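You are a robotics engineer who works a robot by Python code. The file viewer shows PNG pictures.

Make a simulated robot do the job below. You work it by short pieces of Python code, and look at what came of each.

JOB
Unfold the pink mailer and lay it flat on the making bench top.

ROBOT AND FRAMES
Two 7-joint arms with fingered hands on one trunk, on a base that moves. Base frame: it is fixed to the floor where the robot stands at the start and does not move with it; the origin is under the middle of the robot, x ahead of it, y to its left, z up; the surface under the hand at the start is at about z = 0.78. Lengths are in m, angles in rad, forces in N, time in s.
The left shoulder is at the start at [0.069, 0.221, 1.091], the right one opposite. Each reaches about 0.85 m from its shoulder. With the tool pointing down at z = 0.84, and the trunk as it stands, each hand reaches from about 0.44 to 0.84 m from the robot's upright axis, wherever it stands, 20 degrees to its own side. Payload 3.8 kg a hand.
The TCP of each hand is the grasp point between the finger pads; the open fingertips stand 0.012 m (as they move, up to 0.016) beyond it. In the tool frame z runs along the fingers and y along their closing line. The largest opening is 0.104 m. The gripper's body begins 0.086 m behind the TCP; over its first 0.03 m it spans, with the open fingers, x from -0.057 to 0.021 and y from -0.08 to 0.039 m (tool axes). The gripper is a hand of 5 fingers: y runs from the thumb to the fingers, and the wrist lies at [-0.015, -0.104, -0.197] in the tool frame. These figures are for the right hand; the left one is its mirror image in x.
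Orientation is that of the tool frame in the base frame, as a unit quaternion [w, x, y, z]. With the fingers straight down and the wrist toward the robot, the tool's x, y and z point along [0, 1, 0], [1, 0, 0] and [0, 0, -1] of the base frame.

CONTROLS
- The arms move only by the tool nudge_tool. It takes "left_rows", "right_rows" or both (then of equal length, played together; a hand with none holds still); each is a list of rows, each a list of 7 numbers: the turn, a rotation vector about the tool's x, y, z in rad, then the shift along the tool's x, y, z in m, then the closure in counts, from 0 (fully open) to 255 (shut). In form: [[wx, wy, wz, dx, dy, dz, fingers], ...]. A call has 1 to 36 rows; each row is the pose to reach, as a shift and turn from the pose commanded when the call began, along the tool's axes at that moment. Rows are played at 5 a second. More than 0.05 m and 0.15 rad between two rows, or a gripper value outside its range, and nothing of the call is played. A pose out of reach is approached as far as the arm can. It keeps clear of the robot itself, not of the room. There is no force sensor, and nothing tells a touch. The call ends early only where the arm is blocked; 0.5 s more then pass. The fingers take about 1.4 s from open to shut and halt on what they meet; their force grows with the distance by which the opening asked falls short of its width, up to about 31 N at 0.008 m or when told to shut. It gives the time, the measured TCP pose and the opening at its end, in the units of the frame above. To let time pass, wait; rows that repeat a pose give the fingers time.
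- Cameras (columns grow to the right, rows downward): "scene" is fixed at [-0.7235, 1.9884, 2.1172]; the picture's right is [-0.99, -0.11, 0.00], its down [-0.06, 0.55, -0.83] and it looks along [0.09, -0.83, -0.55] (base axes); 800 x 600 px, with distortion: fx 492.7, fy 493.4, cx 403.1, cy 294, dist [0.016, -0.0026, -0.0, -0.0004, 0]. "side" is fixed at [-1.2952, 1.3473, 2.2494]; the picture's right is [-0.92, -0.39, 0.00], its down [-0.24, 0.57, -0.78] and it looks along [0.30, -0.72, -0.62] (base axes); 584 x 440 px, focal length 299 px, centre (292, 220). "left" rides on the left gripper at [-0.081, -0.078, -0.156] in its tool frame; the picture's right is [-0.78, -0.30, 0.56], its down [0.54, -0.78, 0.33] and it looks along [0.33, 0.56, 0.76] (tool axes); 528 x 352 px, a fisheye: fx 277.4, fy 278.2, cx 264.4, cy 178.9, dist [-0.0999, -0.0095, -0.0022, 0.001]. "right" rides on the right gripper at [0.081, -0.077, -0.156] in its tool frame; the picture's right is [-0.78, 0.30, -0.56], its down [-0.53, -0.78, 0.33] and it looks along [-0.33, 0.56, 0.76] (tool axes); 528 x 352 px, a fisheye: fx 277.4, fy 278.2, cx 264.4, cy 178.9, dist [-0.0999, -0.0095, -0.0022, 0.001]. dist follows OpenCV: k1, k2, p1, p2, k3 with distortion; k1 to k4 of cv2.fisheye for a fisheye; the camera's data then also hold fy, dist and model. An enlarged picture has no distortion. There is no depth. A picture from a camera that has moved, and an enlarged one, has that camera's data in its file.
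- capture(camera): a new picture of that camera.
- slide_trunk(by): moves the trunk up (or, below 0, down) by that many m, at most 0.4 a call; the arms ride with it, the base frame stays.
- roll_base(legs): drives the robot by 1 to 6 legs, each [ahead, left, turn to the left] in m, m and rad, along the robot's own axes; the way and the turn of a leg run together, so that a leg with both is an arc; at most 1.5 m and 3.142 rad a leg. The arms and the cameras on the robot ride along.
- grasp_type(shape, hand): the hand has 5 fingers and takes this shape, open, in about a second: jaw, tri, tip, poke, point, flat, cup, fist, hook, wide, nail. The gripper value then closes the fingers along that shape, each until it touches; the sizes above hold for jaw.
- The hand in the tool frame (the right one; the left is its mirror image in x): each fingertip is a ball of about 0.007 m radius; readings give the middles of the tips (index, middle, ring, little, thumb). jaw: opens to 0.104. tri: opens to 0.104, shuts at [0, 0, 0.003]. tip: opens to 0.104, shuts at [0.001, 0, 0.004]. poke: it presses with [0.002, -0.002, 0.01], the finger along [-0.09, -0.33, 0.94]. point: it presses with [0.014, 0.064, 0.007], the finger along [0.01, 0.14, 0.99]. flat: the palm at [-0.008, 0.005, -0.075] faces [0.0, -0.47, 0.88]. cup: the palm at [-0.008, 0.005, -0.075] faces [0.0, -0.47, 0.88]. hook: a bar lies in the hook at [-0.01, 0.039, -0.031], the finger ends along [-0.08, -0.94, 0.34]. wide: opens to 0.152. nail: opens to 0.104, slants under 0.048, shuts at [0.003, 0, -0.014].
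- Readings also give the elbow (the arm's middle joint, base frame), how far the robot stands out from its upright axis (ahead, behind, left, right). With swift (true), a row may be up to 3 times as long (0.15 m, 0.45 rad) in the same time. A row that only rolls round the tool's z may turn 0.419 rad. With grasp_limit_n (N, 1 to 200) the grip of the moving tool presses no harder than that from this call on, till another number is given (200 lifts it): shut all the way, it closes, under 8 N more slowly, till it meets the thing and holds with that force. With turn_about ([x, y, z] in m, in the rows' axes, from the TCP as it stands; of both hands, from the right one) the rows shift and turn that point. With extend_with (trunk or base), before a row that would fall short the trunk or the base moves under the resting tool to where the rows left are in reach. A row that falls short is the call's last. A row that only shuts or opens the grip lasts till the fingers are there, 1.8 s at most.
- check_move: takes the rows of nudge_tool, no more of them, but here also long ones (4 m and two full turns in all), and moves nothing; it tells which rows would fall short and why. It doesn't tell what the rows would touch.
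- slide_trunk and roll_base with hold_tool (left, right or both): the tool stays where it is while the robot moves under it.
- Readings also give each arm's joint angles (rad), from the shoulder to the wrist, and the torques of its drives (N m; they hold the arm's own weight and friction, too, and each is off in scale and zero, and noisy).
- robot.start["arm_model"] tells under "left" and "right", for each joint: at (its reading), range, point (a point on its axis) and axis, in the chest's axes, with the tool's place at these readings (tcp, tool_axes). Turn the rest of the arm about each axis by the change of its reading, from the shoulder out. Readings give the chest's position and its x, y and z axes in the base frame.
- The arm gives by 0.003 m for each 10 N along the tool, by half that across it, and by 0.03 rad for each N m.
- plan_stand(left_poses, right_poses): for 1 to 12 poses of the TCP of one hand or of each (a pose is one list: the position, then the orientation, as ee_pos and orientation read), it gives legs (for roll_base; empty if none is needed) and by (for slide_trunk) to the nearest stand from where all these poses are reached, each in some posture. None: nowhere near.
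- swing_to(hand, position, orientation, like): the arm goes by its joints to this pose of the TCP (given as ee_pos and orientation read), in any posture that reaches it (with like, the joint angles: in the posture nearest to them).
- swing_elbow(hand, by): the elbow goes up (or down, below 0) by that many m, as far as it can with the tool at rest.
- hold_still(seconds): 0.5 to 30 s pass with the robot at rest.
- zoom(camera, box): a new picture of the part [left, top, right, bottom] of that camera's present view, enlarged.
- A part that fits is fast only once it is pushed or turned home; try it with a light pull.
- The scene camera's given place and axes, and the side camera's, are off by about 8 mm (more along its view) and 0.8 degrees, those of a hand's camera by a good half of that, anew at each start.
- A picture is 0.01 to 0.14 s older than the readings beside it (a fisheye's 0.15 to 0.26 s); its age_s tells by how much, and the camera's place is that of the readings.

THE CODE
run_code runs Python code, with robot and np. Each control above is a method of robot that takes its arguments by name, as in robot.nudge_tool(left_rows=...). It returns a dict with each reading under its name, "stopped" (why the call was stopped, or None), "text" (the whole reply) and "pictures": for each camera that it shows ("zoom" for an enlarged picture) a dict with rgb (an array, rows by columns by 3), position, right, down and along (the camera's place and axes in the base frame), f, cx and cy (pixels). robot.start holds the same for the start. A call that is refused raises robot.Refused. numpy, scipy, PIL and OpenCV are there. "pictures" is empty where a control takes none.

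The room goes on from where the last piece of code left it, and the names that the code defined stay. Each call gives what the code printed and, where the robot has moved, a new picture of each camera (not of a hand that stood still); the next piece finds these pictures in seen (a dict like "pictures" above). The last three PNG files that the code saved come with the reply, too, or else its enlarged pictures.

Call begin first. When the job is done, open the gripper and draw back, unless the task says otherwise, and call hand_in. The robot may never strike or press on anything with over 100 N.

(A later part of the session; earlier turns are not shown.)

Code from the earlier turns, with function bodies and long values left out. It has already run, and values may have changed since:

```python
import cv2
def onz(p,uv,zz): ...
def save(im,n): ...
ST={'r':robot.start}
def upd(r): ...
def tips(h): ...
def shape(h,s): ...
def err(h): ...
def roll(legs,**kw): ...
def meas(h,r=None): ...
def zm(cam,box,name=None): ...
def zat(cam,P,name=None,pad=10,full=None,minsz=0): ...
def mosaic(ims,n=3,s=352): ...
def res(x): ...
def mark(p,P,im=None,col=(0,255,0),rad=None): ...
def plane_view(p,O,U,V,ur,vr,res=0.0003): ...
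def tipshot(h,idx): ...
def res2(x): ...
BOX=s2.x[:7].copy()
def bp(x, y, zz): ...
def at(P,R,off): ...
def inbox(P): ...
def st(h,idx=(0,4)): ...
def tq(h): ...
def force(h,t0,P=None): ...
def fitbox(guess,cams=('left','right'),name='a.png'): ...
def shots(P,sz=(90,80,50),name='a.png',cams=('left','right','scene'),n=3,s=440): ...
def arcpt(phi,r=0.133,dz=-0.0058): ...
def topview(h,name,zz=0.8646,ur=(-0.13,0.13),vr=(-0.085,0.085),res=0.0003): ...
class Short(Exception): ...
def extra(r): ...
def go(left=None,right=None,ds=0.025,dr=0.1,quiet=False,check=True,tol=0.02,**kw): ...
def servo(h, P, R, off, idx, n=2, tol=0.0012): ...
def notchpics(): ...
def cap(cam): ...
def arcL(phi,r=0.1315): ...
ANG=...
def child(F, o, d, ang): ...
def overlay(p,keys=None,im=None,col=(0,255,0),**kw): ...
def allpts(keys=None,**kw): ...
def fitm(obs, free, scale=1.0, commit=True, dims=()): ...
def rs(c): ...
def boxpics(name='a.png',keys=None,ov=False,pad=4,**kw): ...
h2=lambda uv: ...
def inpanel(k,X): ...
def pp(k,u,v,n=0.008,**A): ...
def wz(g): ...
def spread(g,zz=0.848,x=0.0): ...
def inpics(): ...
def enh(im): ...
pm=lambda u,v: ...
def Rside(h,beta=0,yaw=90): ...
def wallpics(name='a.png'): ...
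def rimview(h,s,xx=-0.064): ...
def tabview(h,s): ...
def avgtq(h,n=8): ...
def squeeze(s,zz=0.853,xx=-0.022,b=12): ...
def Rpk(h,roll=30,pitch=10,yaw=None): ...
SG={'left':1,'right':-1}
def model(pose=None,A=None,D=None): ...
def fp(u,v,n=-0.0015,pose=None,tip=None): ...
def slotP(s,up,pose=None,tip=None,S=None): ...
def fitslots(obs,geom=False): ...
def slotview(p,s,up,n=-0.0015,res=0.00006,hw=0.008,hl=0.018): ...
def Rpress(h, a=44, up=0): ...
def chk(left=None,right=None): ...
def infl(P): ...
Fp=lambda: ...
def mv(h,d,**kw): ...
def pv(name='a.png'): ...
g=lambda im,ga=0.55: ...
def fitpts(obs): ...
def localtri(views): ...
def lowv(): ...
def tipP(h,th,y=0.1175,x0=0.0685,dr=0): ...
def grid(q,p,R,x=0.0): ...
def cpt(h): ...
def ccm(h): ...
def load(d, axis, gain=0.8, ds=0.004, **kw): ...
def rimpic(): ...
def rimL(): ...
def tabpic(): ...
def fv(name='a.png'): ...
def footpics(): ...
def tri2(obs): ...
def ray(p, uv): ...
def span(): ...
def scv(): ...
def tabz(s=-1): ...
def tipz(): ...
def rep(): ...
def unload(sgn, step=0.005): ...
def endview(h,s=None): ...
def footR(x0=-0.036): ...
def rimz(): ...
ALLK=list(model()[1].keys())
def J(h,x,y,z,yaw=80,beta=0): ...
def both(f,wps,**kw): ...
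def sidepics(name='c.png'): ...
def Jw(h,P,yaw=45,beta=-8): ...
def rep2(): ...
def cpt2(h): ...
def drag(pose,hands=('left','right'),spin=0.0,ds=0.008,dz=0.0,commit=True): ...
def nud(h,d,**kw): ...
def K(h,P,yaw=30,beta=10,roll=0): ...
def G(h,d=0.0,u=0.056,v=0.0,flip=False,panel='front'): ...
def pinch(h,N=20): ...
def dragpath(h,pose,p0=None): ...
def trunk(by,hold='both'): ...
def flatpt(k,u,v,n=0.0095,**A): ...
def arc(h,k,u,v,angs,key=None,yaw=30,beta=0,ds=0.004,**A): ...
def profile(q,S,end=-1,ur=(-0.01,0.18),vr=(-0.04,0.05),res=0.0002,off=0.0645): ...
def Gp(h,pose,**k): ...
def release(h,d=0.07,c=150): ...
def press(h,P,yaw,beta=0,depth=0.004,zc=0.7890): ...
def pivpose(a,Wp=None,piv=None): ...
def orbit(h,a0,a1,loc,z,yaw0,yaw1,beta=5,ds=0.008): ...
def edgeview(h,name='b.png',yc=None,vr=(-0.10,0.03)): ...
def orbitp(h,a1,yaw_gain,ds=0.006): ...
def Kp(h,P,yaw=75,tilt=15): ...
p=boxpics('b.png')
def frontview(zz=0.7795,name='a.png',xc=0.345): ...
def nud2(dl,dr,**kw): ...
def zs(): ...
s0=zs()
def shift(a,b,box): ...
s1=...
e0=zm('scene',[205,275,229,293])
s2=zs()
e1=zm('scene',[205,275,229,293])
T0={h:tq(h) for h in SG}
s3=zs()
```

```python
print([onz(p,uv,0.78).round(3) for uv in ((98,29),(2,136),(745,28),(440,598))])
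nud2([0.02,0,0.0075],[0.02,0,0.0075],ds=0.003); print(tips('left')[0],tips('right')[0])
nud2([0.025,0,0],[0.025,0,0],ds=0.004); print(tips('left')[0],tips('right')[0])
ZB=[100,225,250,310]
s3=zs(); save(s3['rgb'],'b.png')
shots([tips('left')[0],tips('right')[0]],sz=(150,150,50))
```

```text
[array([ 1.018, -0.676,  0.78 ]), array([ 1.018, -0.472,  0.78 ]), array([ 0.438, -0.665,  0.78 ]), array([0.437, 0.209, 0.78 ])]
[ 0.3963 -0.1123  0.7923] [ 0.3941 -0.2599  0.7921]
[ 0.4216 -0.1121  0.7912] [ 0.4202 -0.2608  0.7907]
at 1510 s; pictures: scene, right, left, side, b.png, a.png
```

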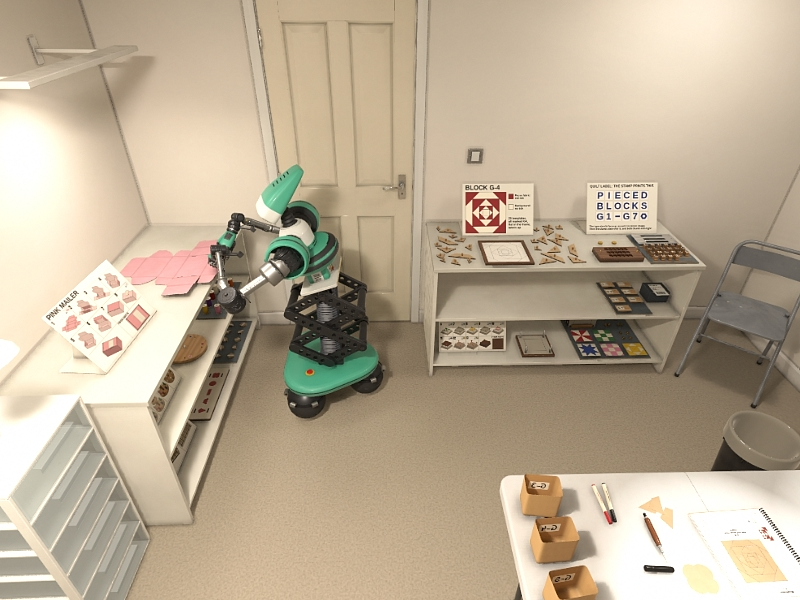

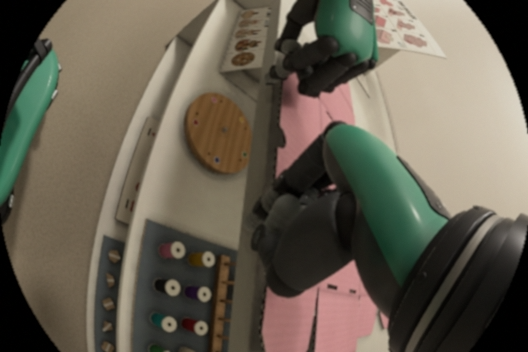

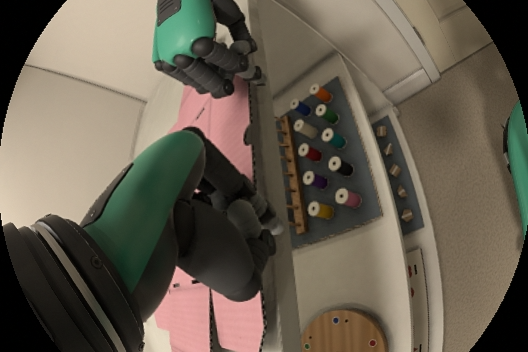

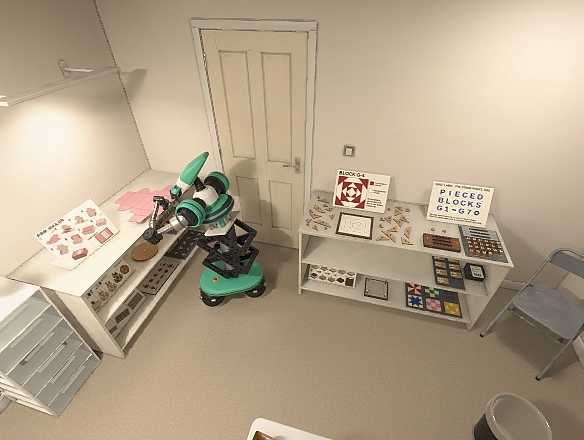

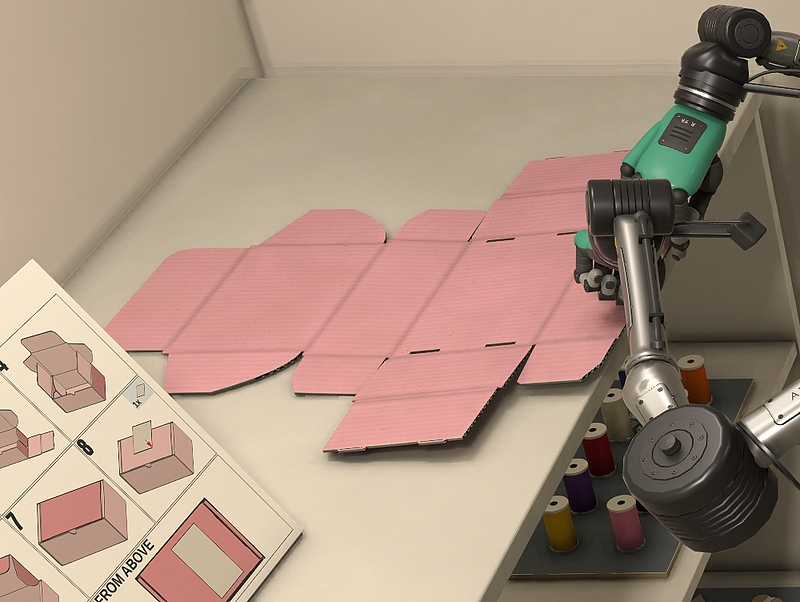

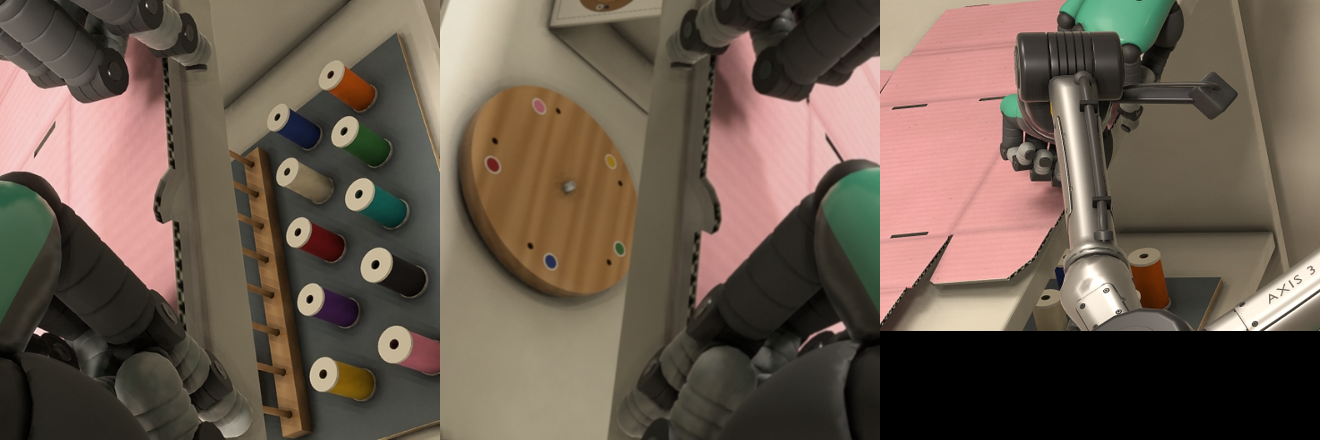

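```python
nud2([0.044,0,0],[0.044,0,0],ds=0.004); print(tips('left')[0],tips('right')[0])
nud2([0,0,-0.002],[0,0,-0.002]); nud2([-0.03,0,0],[-0.03,0,0],ds=0.003)
go(left=[K('left',[0.40,-0.04,0.86],60,0),K('left',[0.36,0.10,0.92],45,0)],right=[K('right',[0.42,-0.30,0.86],60,0),K('right',[0.42,-0.36,0.92],55,0)],ds=0.02)
BOX[:3]=[0.62,-0.187,0]; ANG.update({k:0 for k in ANG})
p=boxpics('b.png',keys=ALLK,ov=True); save(p['rgb'],'a.png')
```

```text
[ 0.4652 -0.113   0.791 ] [ 0.4638 -0.2603  0.7889]
left p [0.3554 0.1033 0.9267] err [-1.1 -0.7  1.7] [-0.2  0.3 -0. ] w 0.0001
right p [ 0.4179 -0.3655  0.9258] err [ 0.6 -0.9  0.8] [-0.2  0.1  0.1] w 0.0002
at 1519 s; pictures: scene, right, left, side, b.png, a.png
```

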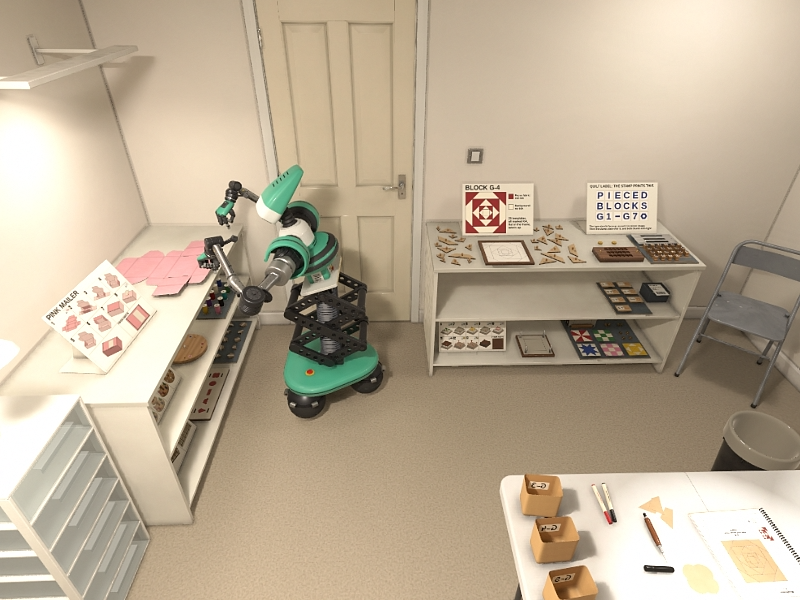

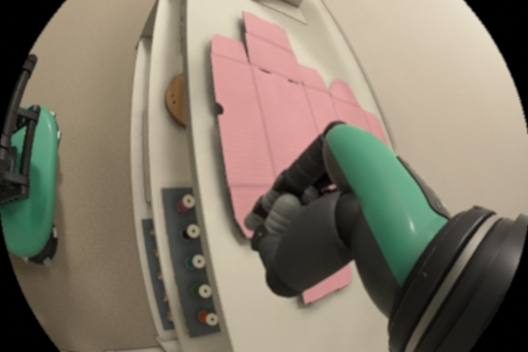

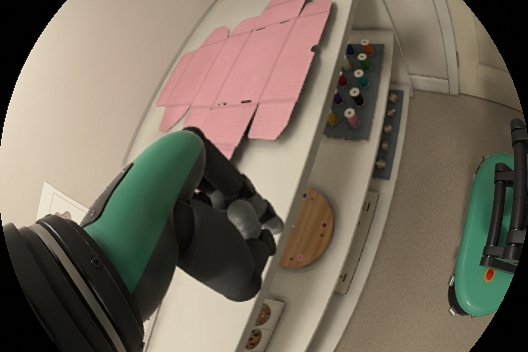

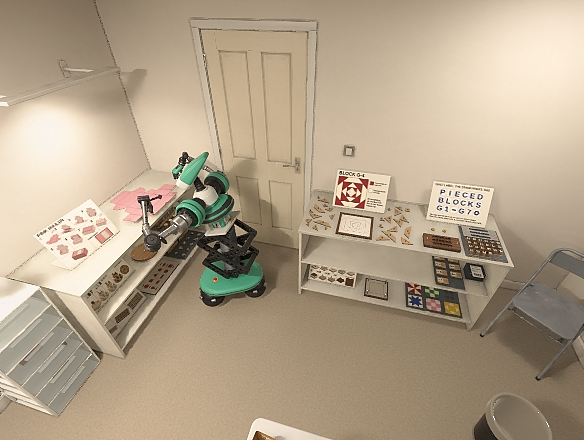

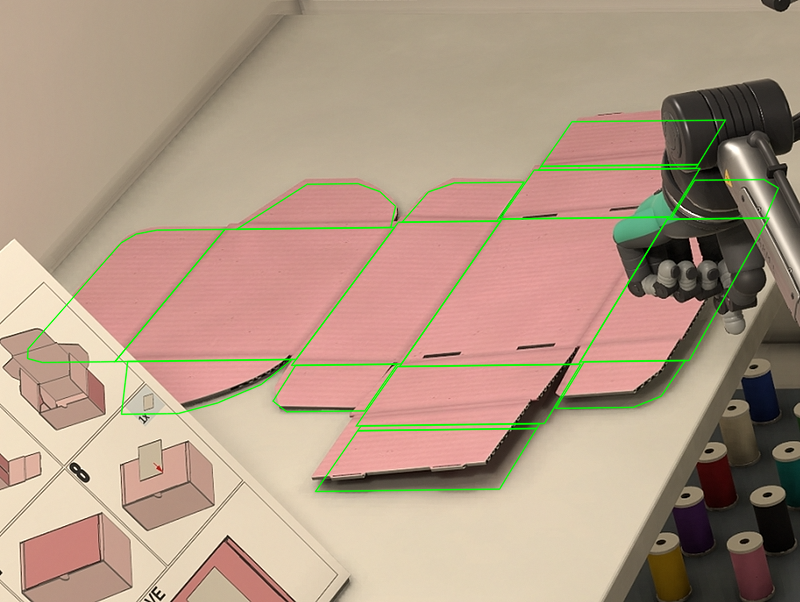

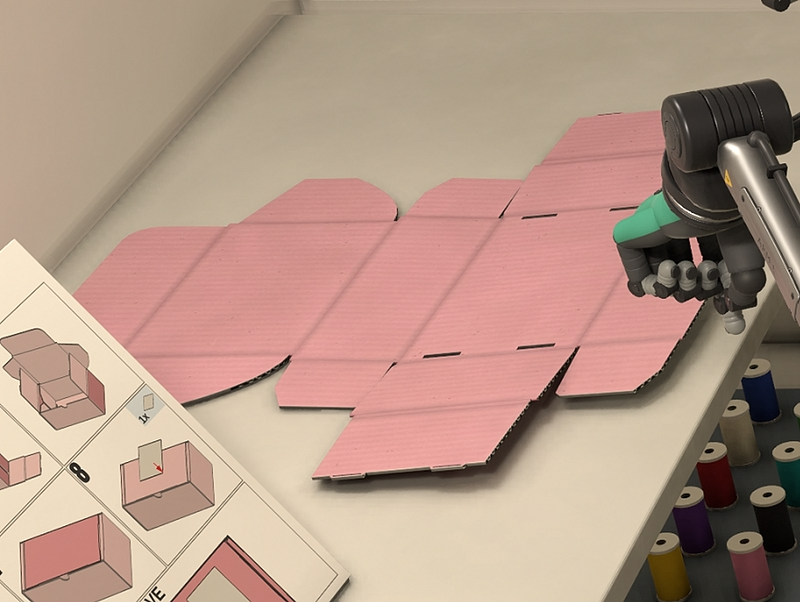

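```python
BOX[:3]=[0.6195,-0.188,-0.3]
def smooth(PL,PR,dwell=10,yl=50,yr=50,hop=0.035):
    go(left=[K('left',PL+[0,0,hop],yl,0),K('left',PL+[0,0,0.018],yl,0)],right=[K('right',PR+[0,0,hop],yr,0),K('right',PR+[0,0,0.018],yr,0)],ds=0.02,quiet=True)
    e={h:err(h)[0][2]/1000 for h in SG}; T0={h:tq(h) for h in SG}
    go(left=[K('left',[PL[0],PL[1],0.7862-e['left']],yl,0)],right=[K('right',[PR[0],PR[1],0.7862-e['right']],yr,0)],ds=0.004,quiet=True)
    print([(tips(h)[0].round(4),force(h,T0[h],tips(h)[0]).round(1)) for h in SG])
    upd(robot.hold_still(seconds=dwell))
    nud2([0,0,0.016],[0,0,0.016],ds=0.002); nud2([0,0,hop-0.012],[0,0,hop-0.012],ds=0.01)
smooth(bp(-0.04,0.075,0.79),bp(0.09,-0.075,0.79),15)
smooth(bp(-0.01,0.175,0.79),bp(-0.01,-0.175,0.79),15,40,40)
smooth(bp(-0.01,0.245,0.79),bp(-0.01,-0.245,0.79),15,30,40)
go(left=[K('left',[0.50,0.08,0.88],35,0),K('left',[0.36,0.16,0.92],45,0)],right=[K('right',[0.52,-0.38,0.88],45,0),K('right',[0.42,-0.36,0.92],55,0)],ds=0.02,quiet=True)
p=boxpics('b.png',keys=ALLK,ov=True); save(p['rgb'],'a.png'); print(ST['r']['stands out'])
```

```text
Traceback (most recent call last):
  File "code240", line 9, in <module>
    smooth(bp(-0.04,0.075,0.79),bp(0.09,-0.075,0.79),15)
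    ~~~~~~^^^^^^^^^^^^^^^^^^^^^^^^^^^^^^^^^^^^^^^^^^^^^^
  File "code240", line 3, in smooth
    go(left=[K('left',PL+[0,0,hop],yl,0),K('left',PL+[0,0,0.018],yl,0)],right=[K('right',PR+[0,0,hop],yr,0),K('right',PR+[0,0,0.018],yr,0)],ds=0.02,quiet=True)
    ~~^^^^^^^^^^^^^^^^^^^^^^^^^^^^^^^^^^^^^^^^^^^^^^^^^^^^^^^^^^^^^^^^^^^^^^^^^^^^^^^^^^^^^^^^^^^^^^^^^^^^^^^^^^^^^^^^^^^^^^^^^^^^^^^^^^^^^^^^^^^^^^^^^^^^^^^^^
  File "code31", line 10, in go
    if 'fall short' in t: raise Short(t[:500])
                          ^^^^^^^^^^^^^^^^^^^^
Short: right hand would fall short: row 16, 17, 18 (row 16: the arm is stretched; short by 0.008 m and 0.0 rad; the last pose is in reach with the trunk moved by -0.05 m; with extend_with the robot looks for a place from which the rows are in reach)
left fingertips at the last pose, as now bent (base frame): [[0.586, -0.032, 0.811], [0.59, -0.021, 0.861], [0.598, -0.007, 0.869], [0.605, 0.004, 0.876], [0.58, -0.032, 0.855]]
right fingertips at the last pose, as now bent (base frame): [[0.734, -0.168, 0
at 1519 s; pictures: scene, side
```

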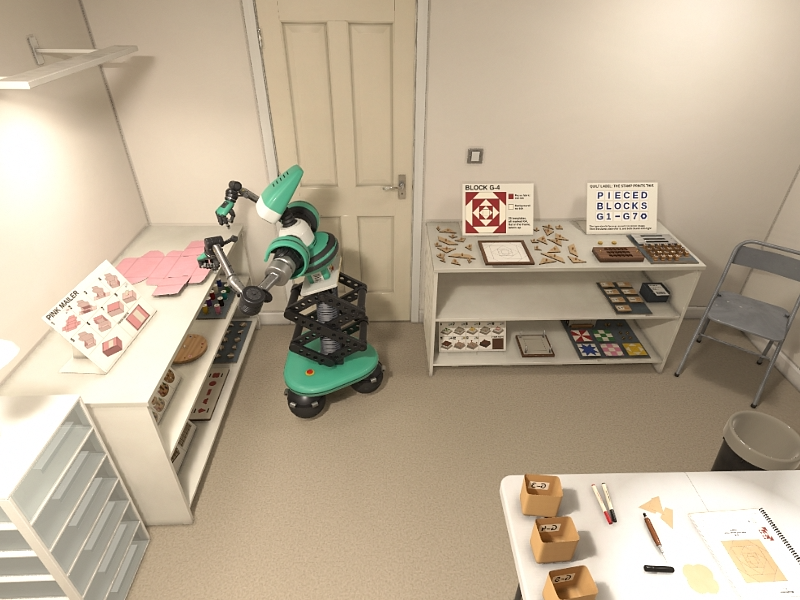

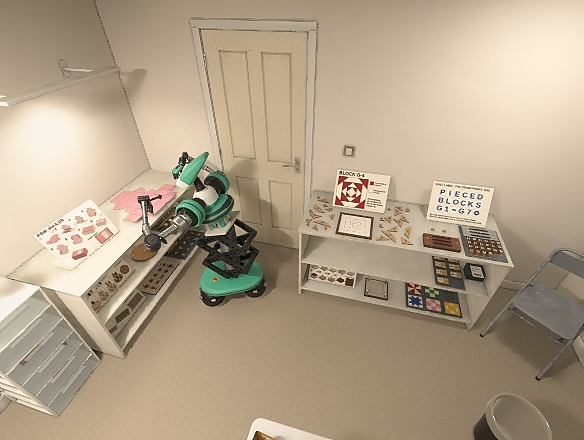

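```python
roll([[0.10,0,0]]); print(ST['r']['left_elbow'],ST['r']['right_elbow'])
smooth(bp(-0.04,0.075,0.79),bp(0.125,-0.07,0.79),15,50,40); print(ST['r']['left_elbow'],ST['r']['right_elbow'])
smooth(bp(-0.01,0.175,0.79),bp(-0.01,-0.175,0.79),15,40,40); print(ST['r']['left_elbow'],ST['r']['right_elbow'],ST['r']['stands out'])
go(left=[K('left',[0.52,0.04,0.88],40,0),K('left',[0.44,0.14,0.92],45,0)],right=[K('right',[0.55,-0.36,0.88],45,0),K('right',[0.50,-0.36,0.93],55,0)],ds=0.02,quiet=True)
p=boxpics('b.png',keys=ALLK,ov=True); save(p['rgb'],'a.png'); print(ST['r']['stands out'])
```

```text
None [0.0171, -0.0712, 0.136]
[0.1482, 0.445, 0.9842] [0.306, -0.5045, 0.9033]
[(array([ 0.5737, -0.111 ,  0.791 ]), array([-0.5, -0.4,  3.4])), (array([ 0.7392, -0.2606,  0.7907]), array([0.5, 0.2, 4.3]))]
[0.3282, 0.2962, 0.9158] [0.418, -0.3514, 0.9188]
[(array([ 0.603 , -0.0115,  0.7906]), array([ 1.7, -1.1,  1.1])), (array([ 0.6056, -0.3658,  0.7908]), array([1.2, 0.2, 4.5]))]
[0.2914, 0.3498, 0.9216] [0.3175, -0.4814, 0.8795] [0.654, 0.353, 0.461, 0.52]
[0.553, 0.353, 0.58, 0.552]
at 1570 s; pictures: scene, right, left, side, b.png, a.png
```

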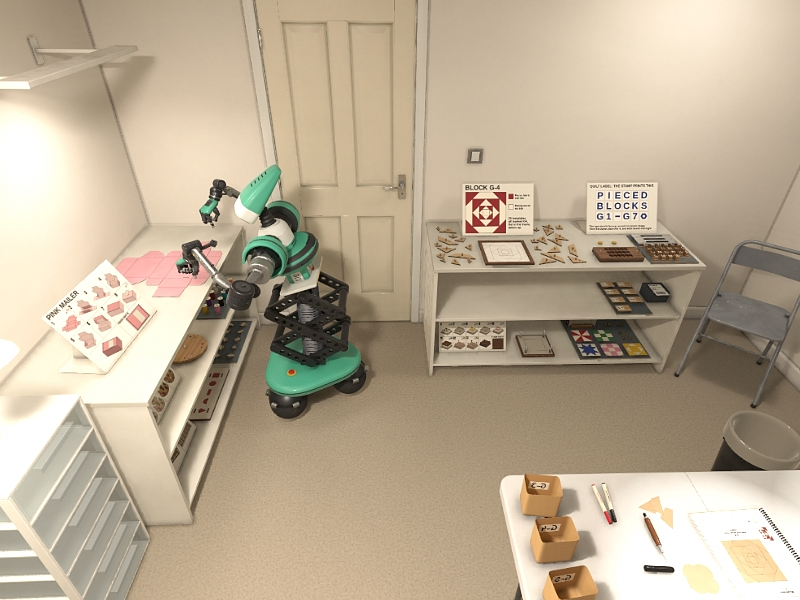

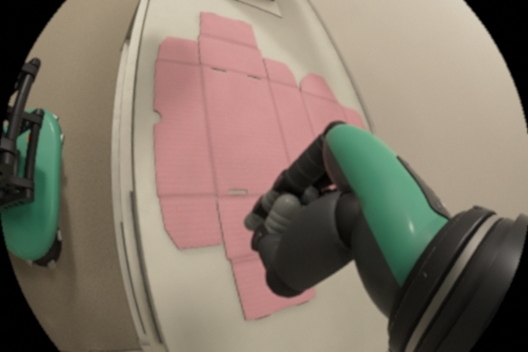

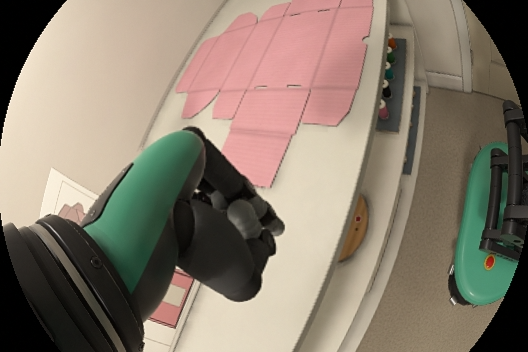

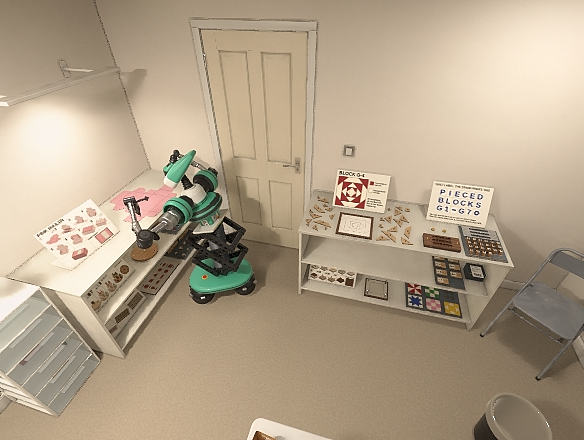

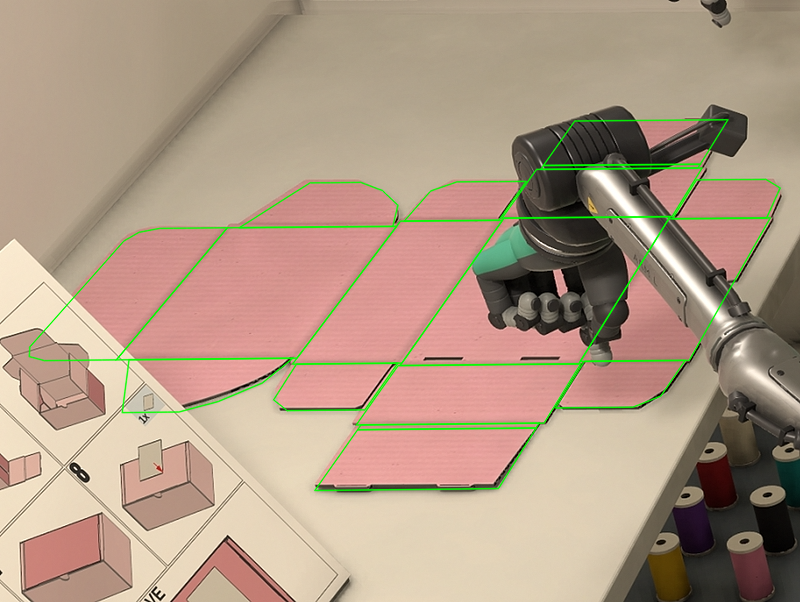

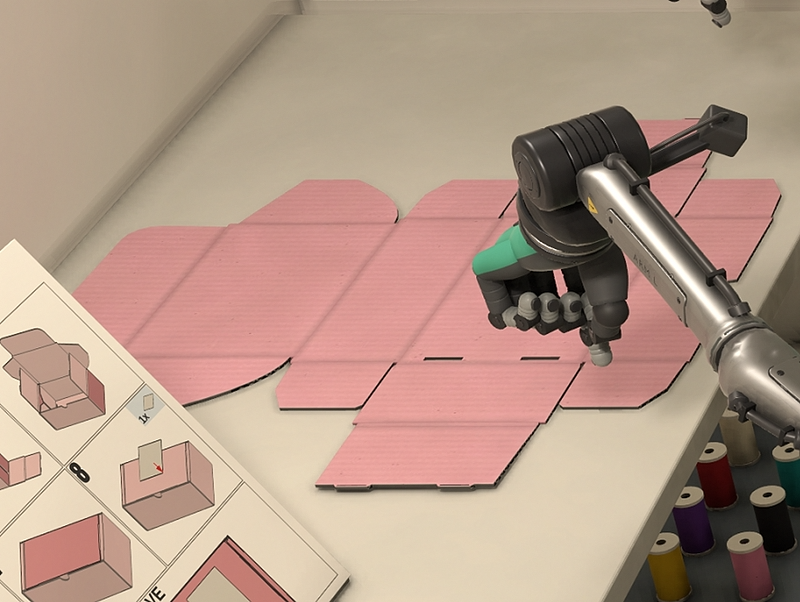

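```python
qL=zat('left',allpts(['sideL','innL','efL','ebL','dustL']),pad=6); qR=zat('right',allpts(['sideR','innR','efR','front']),pad=6)
roll([[-0.25,0.03,0]])
shape('left','jaw'); shape('right','jaw')
cap('scene'); f0=zm('scene',[100,225,230,310])
upd(robot.hold_still(seconds=30))
f1=zm('scene',[100,225,230,310]); save(f1['rgb'],'a.png')
d=np.abs(cv2.GaussianBlur(f0['rgb'],(5,5),0).astype(int)-cv2.GaussianBlur(f1['rgb'],(5,5),0).astype(int)).max(2); print('changed px',(d>25).sum())
s_now=cap('scene')['rgb']; s_start=robot.start['pictures']['scene']['rgb']
a=cv2.GaussianBlur(s_now,(3,3),0).astype(float); b=cv2.GaussianBlur(s_start,(3,3),0).astype(float); a*=np.median(b)/np.median(a)
D=np.clip(np.abs(a-b).max(2)*4,0,255).astype(np.uint8)
save(np.hstack([s_start,np.dstack([D]*3)]),'b.png')
save(mosaic([qL['rgb'],qR['rgb']],2,600),'c.png')
print(meas('left')[0],meas('right')[0],ST['r']['left_width'],ST['r']['right_width'])
```

```text
None [-0.2348, -0.0791, 0.136]
changed px 0
[0.1846 0.173  0.9238] [ 0.2468 -0.3344  0.934 ] 0.0974 0.0964
at 1609 s; pictures: scene, right, left, side, a.png, b.png, c.png
```

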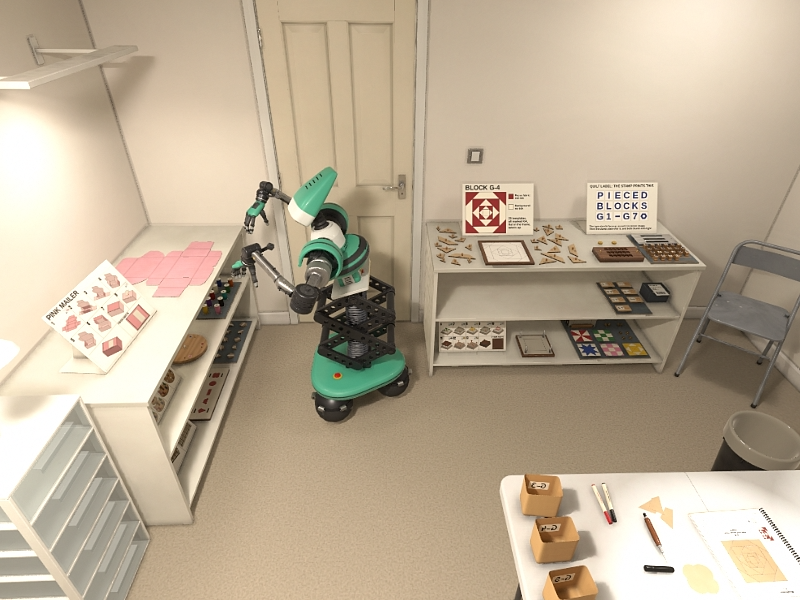

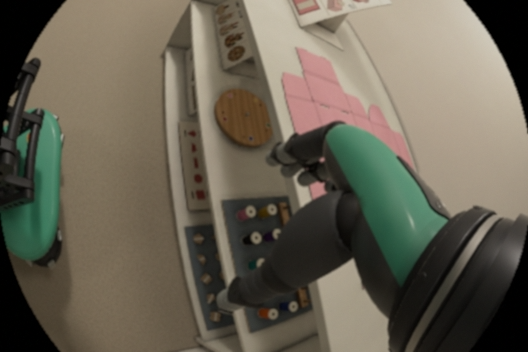

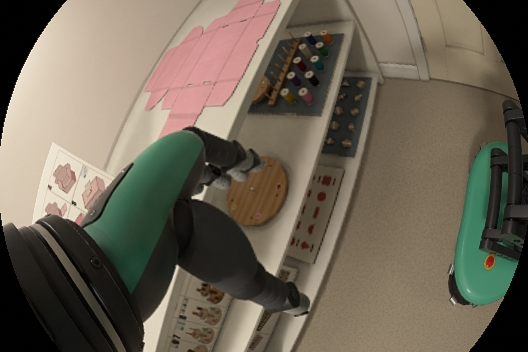

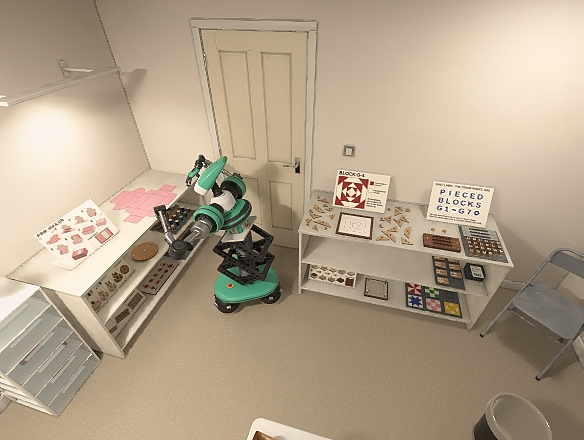

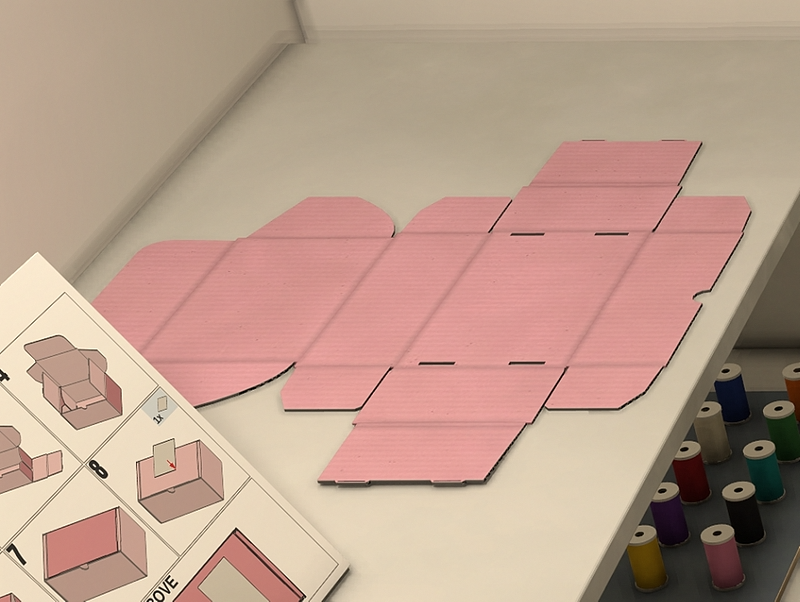

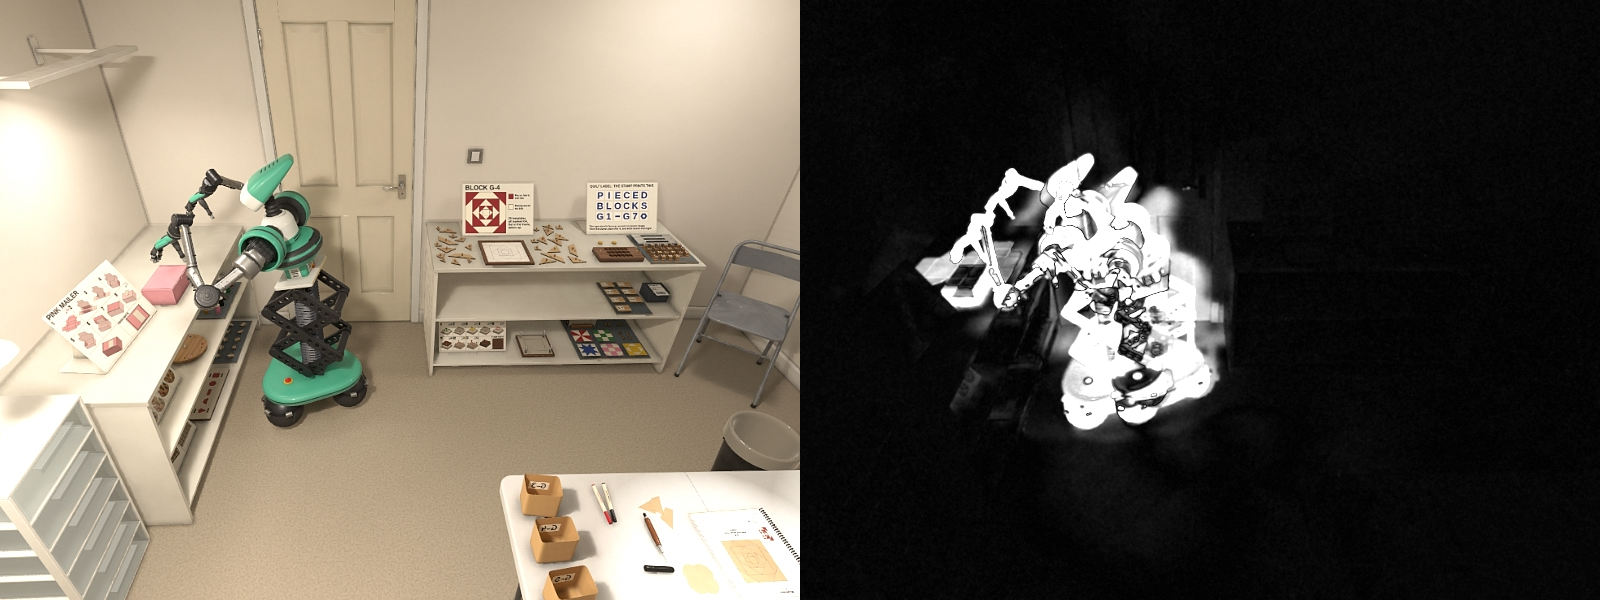

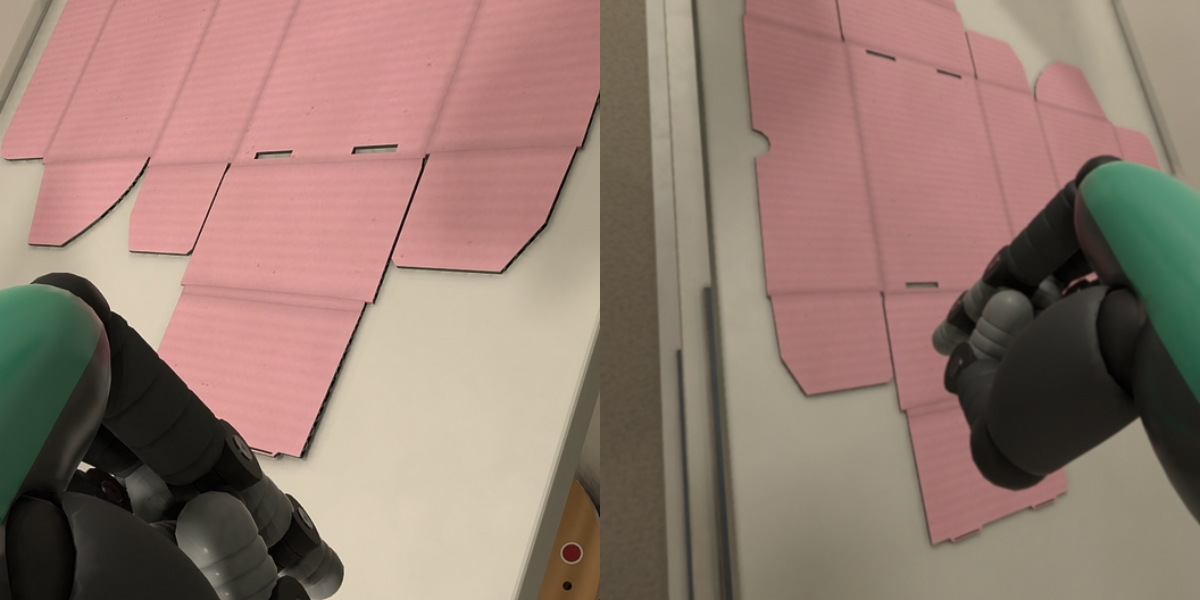

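Request:
hand_in()

```text
Handed in.
```

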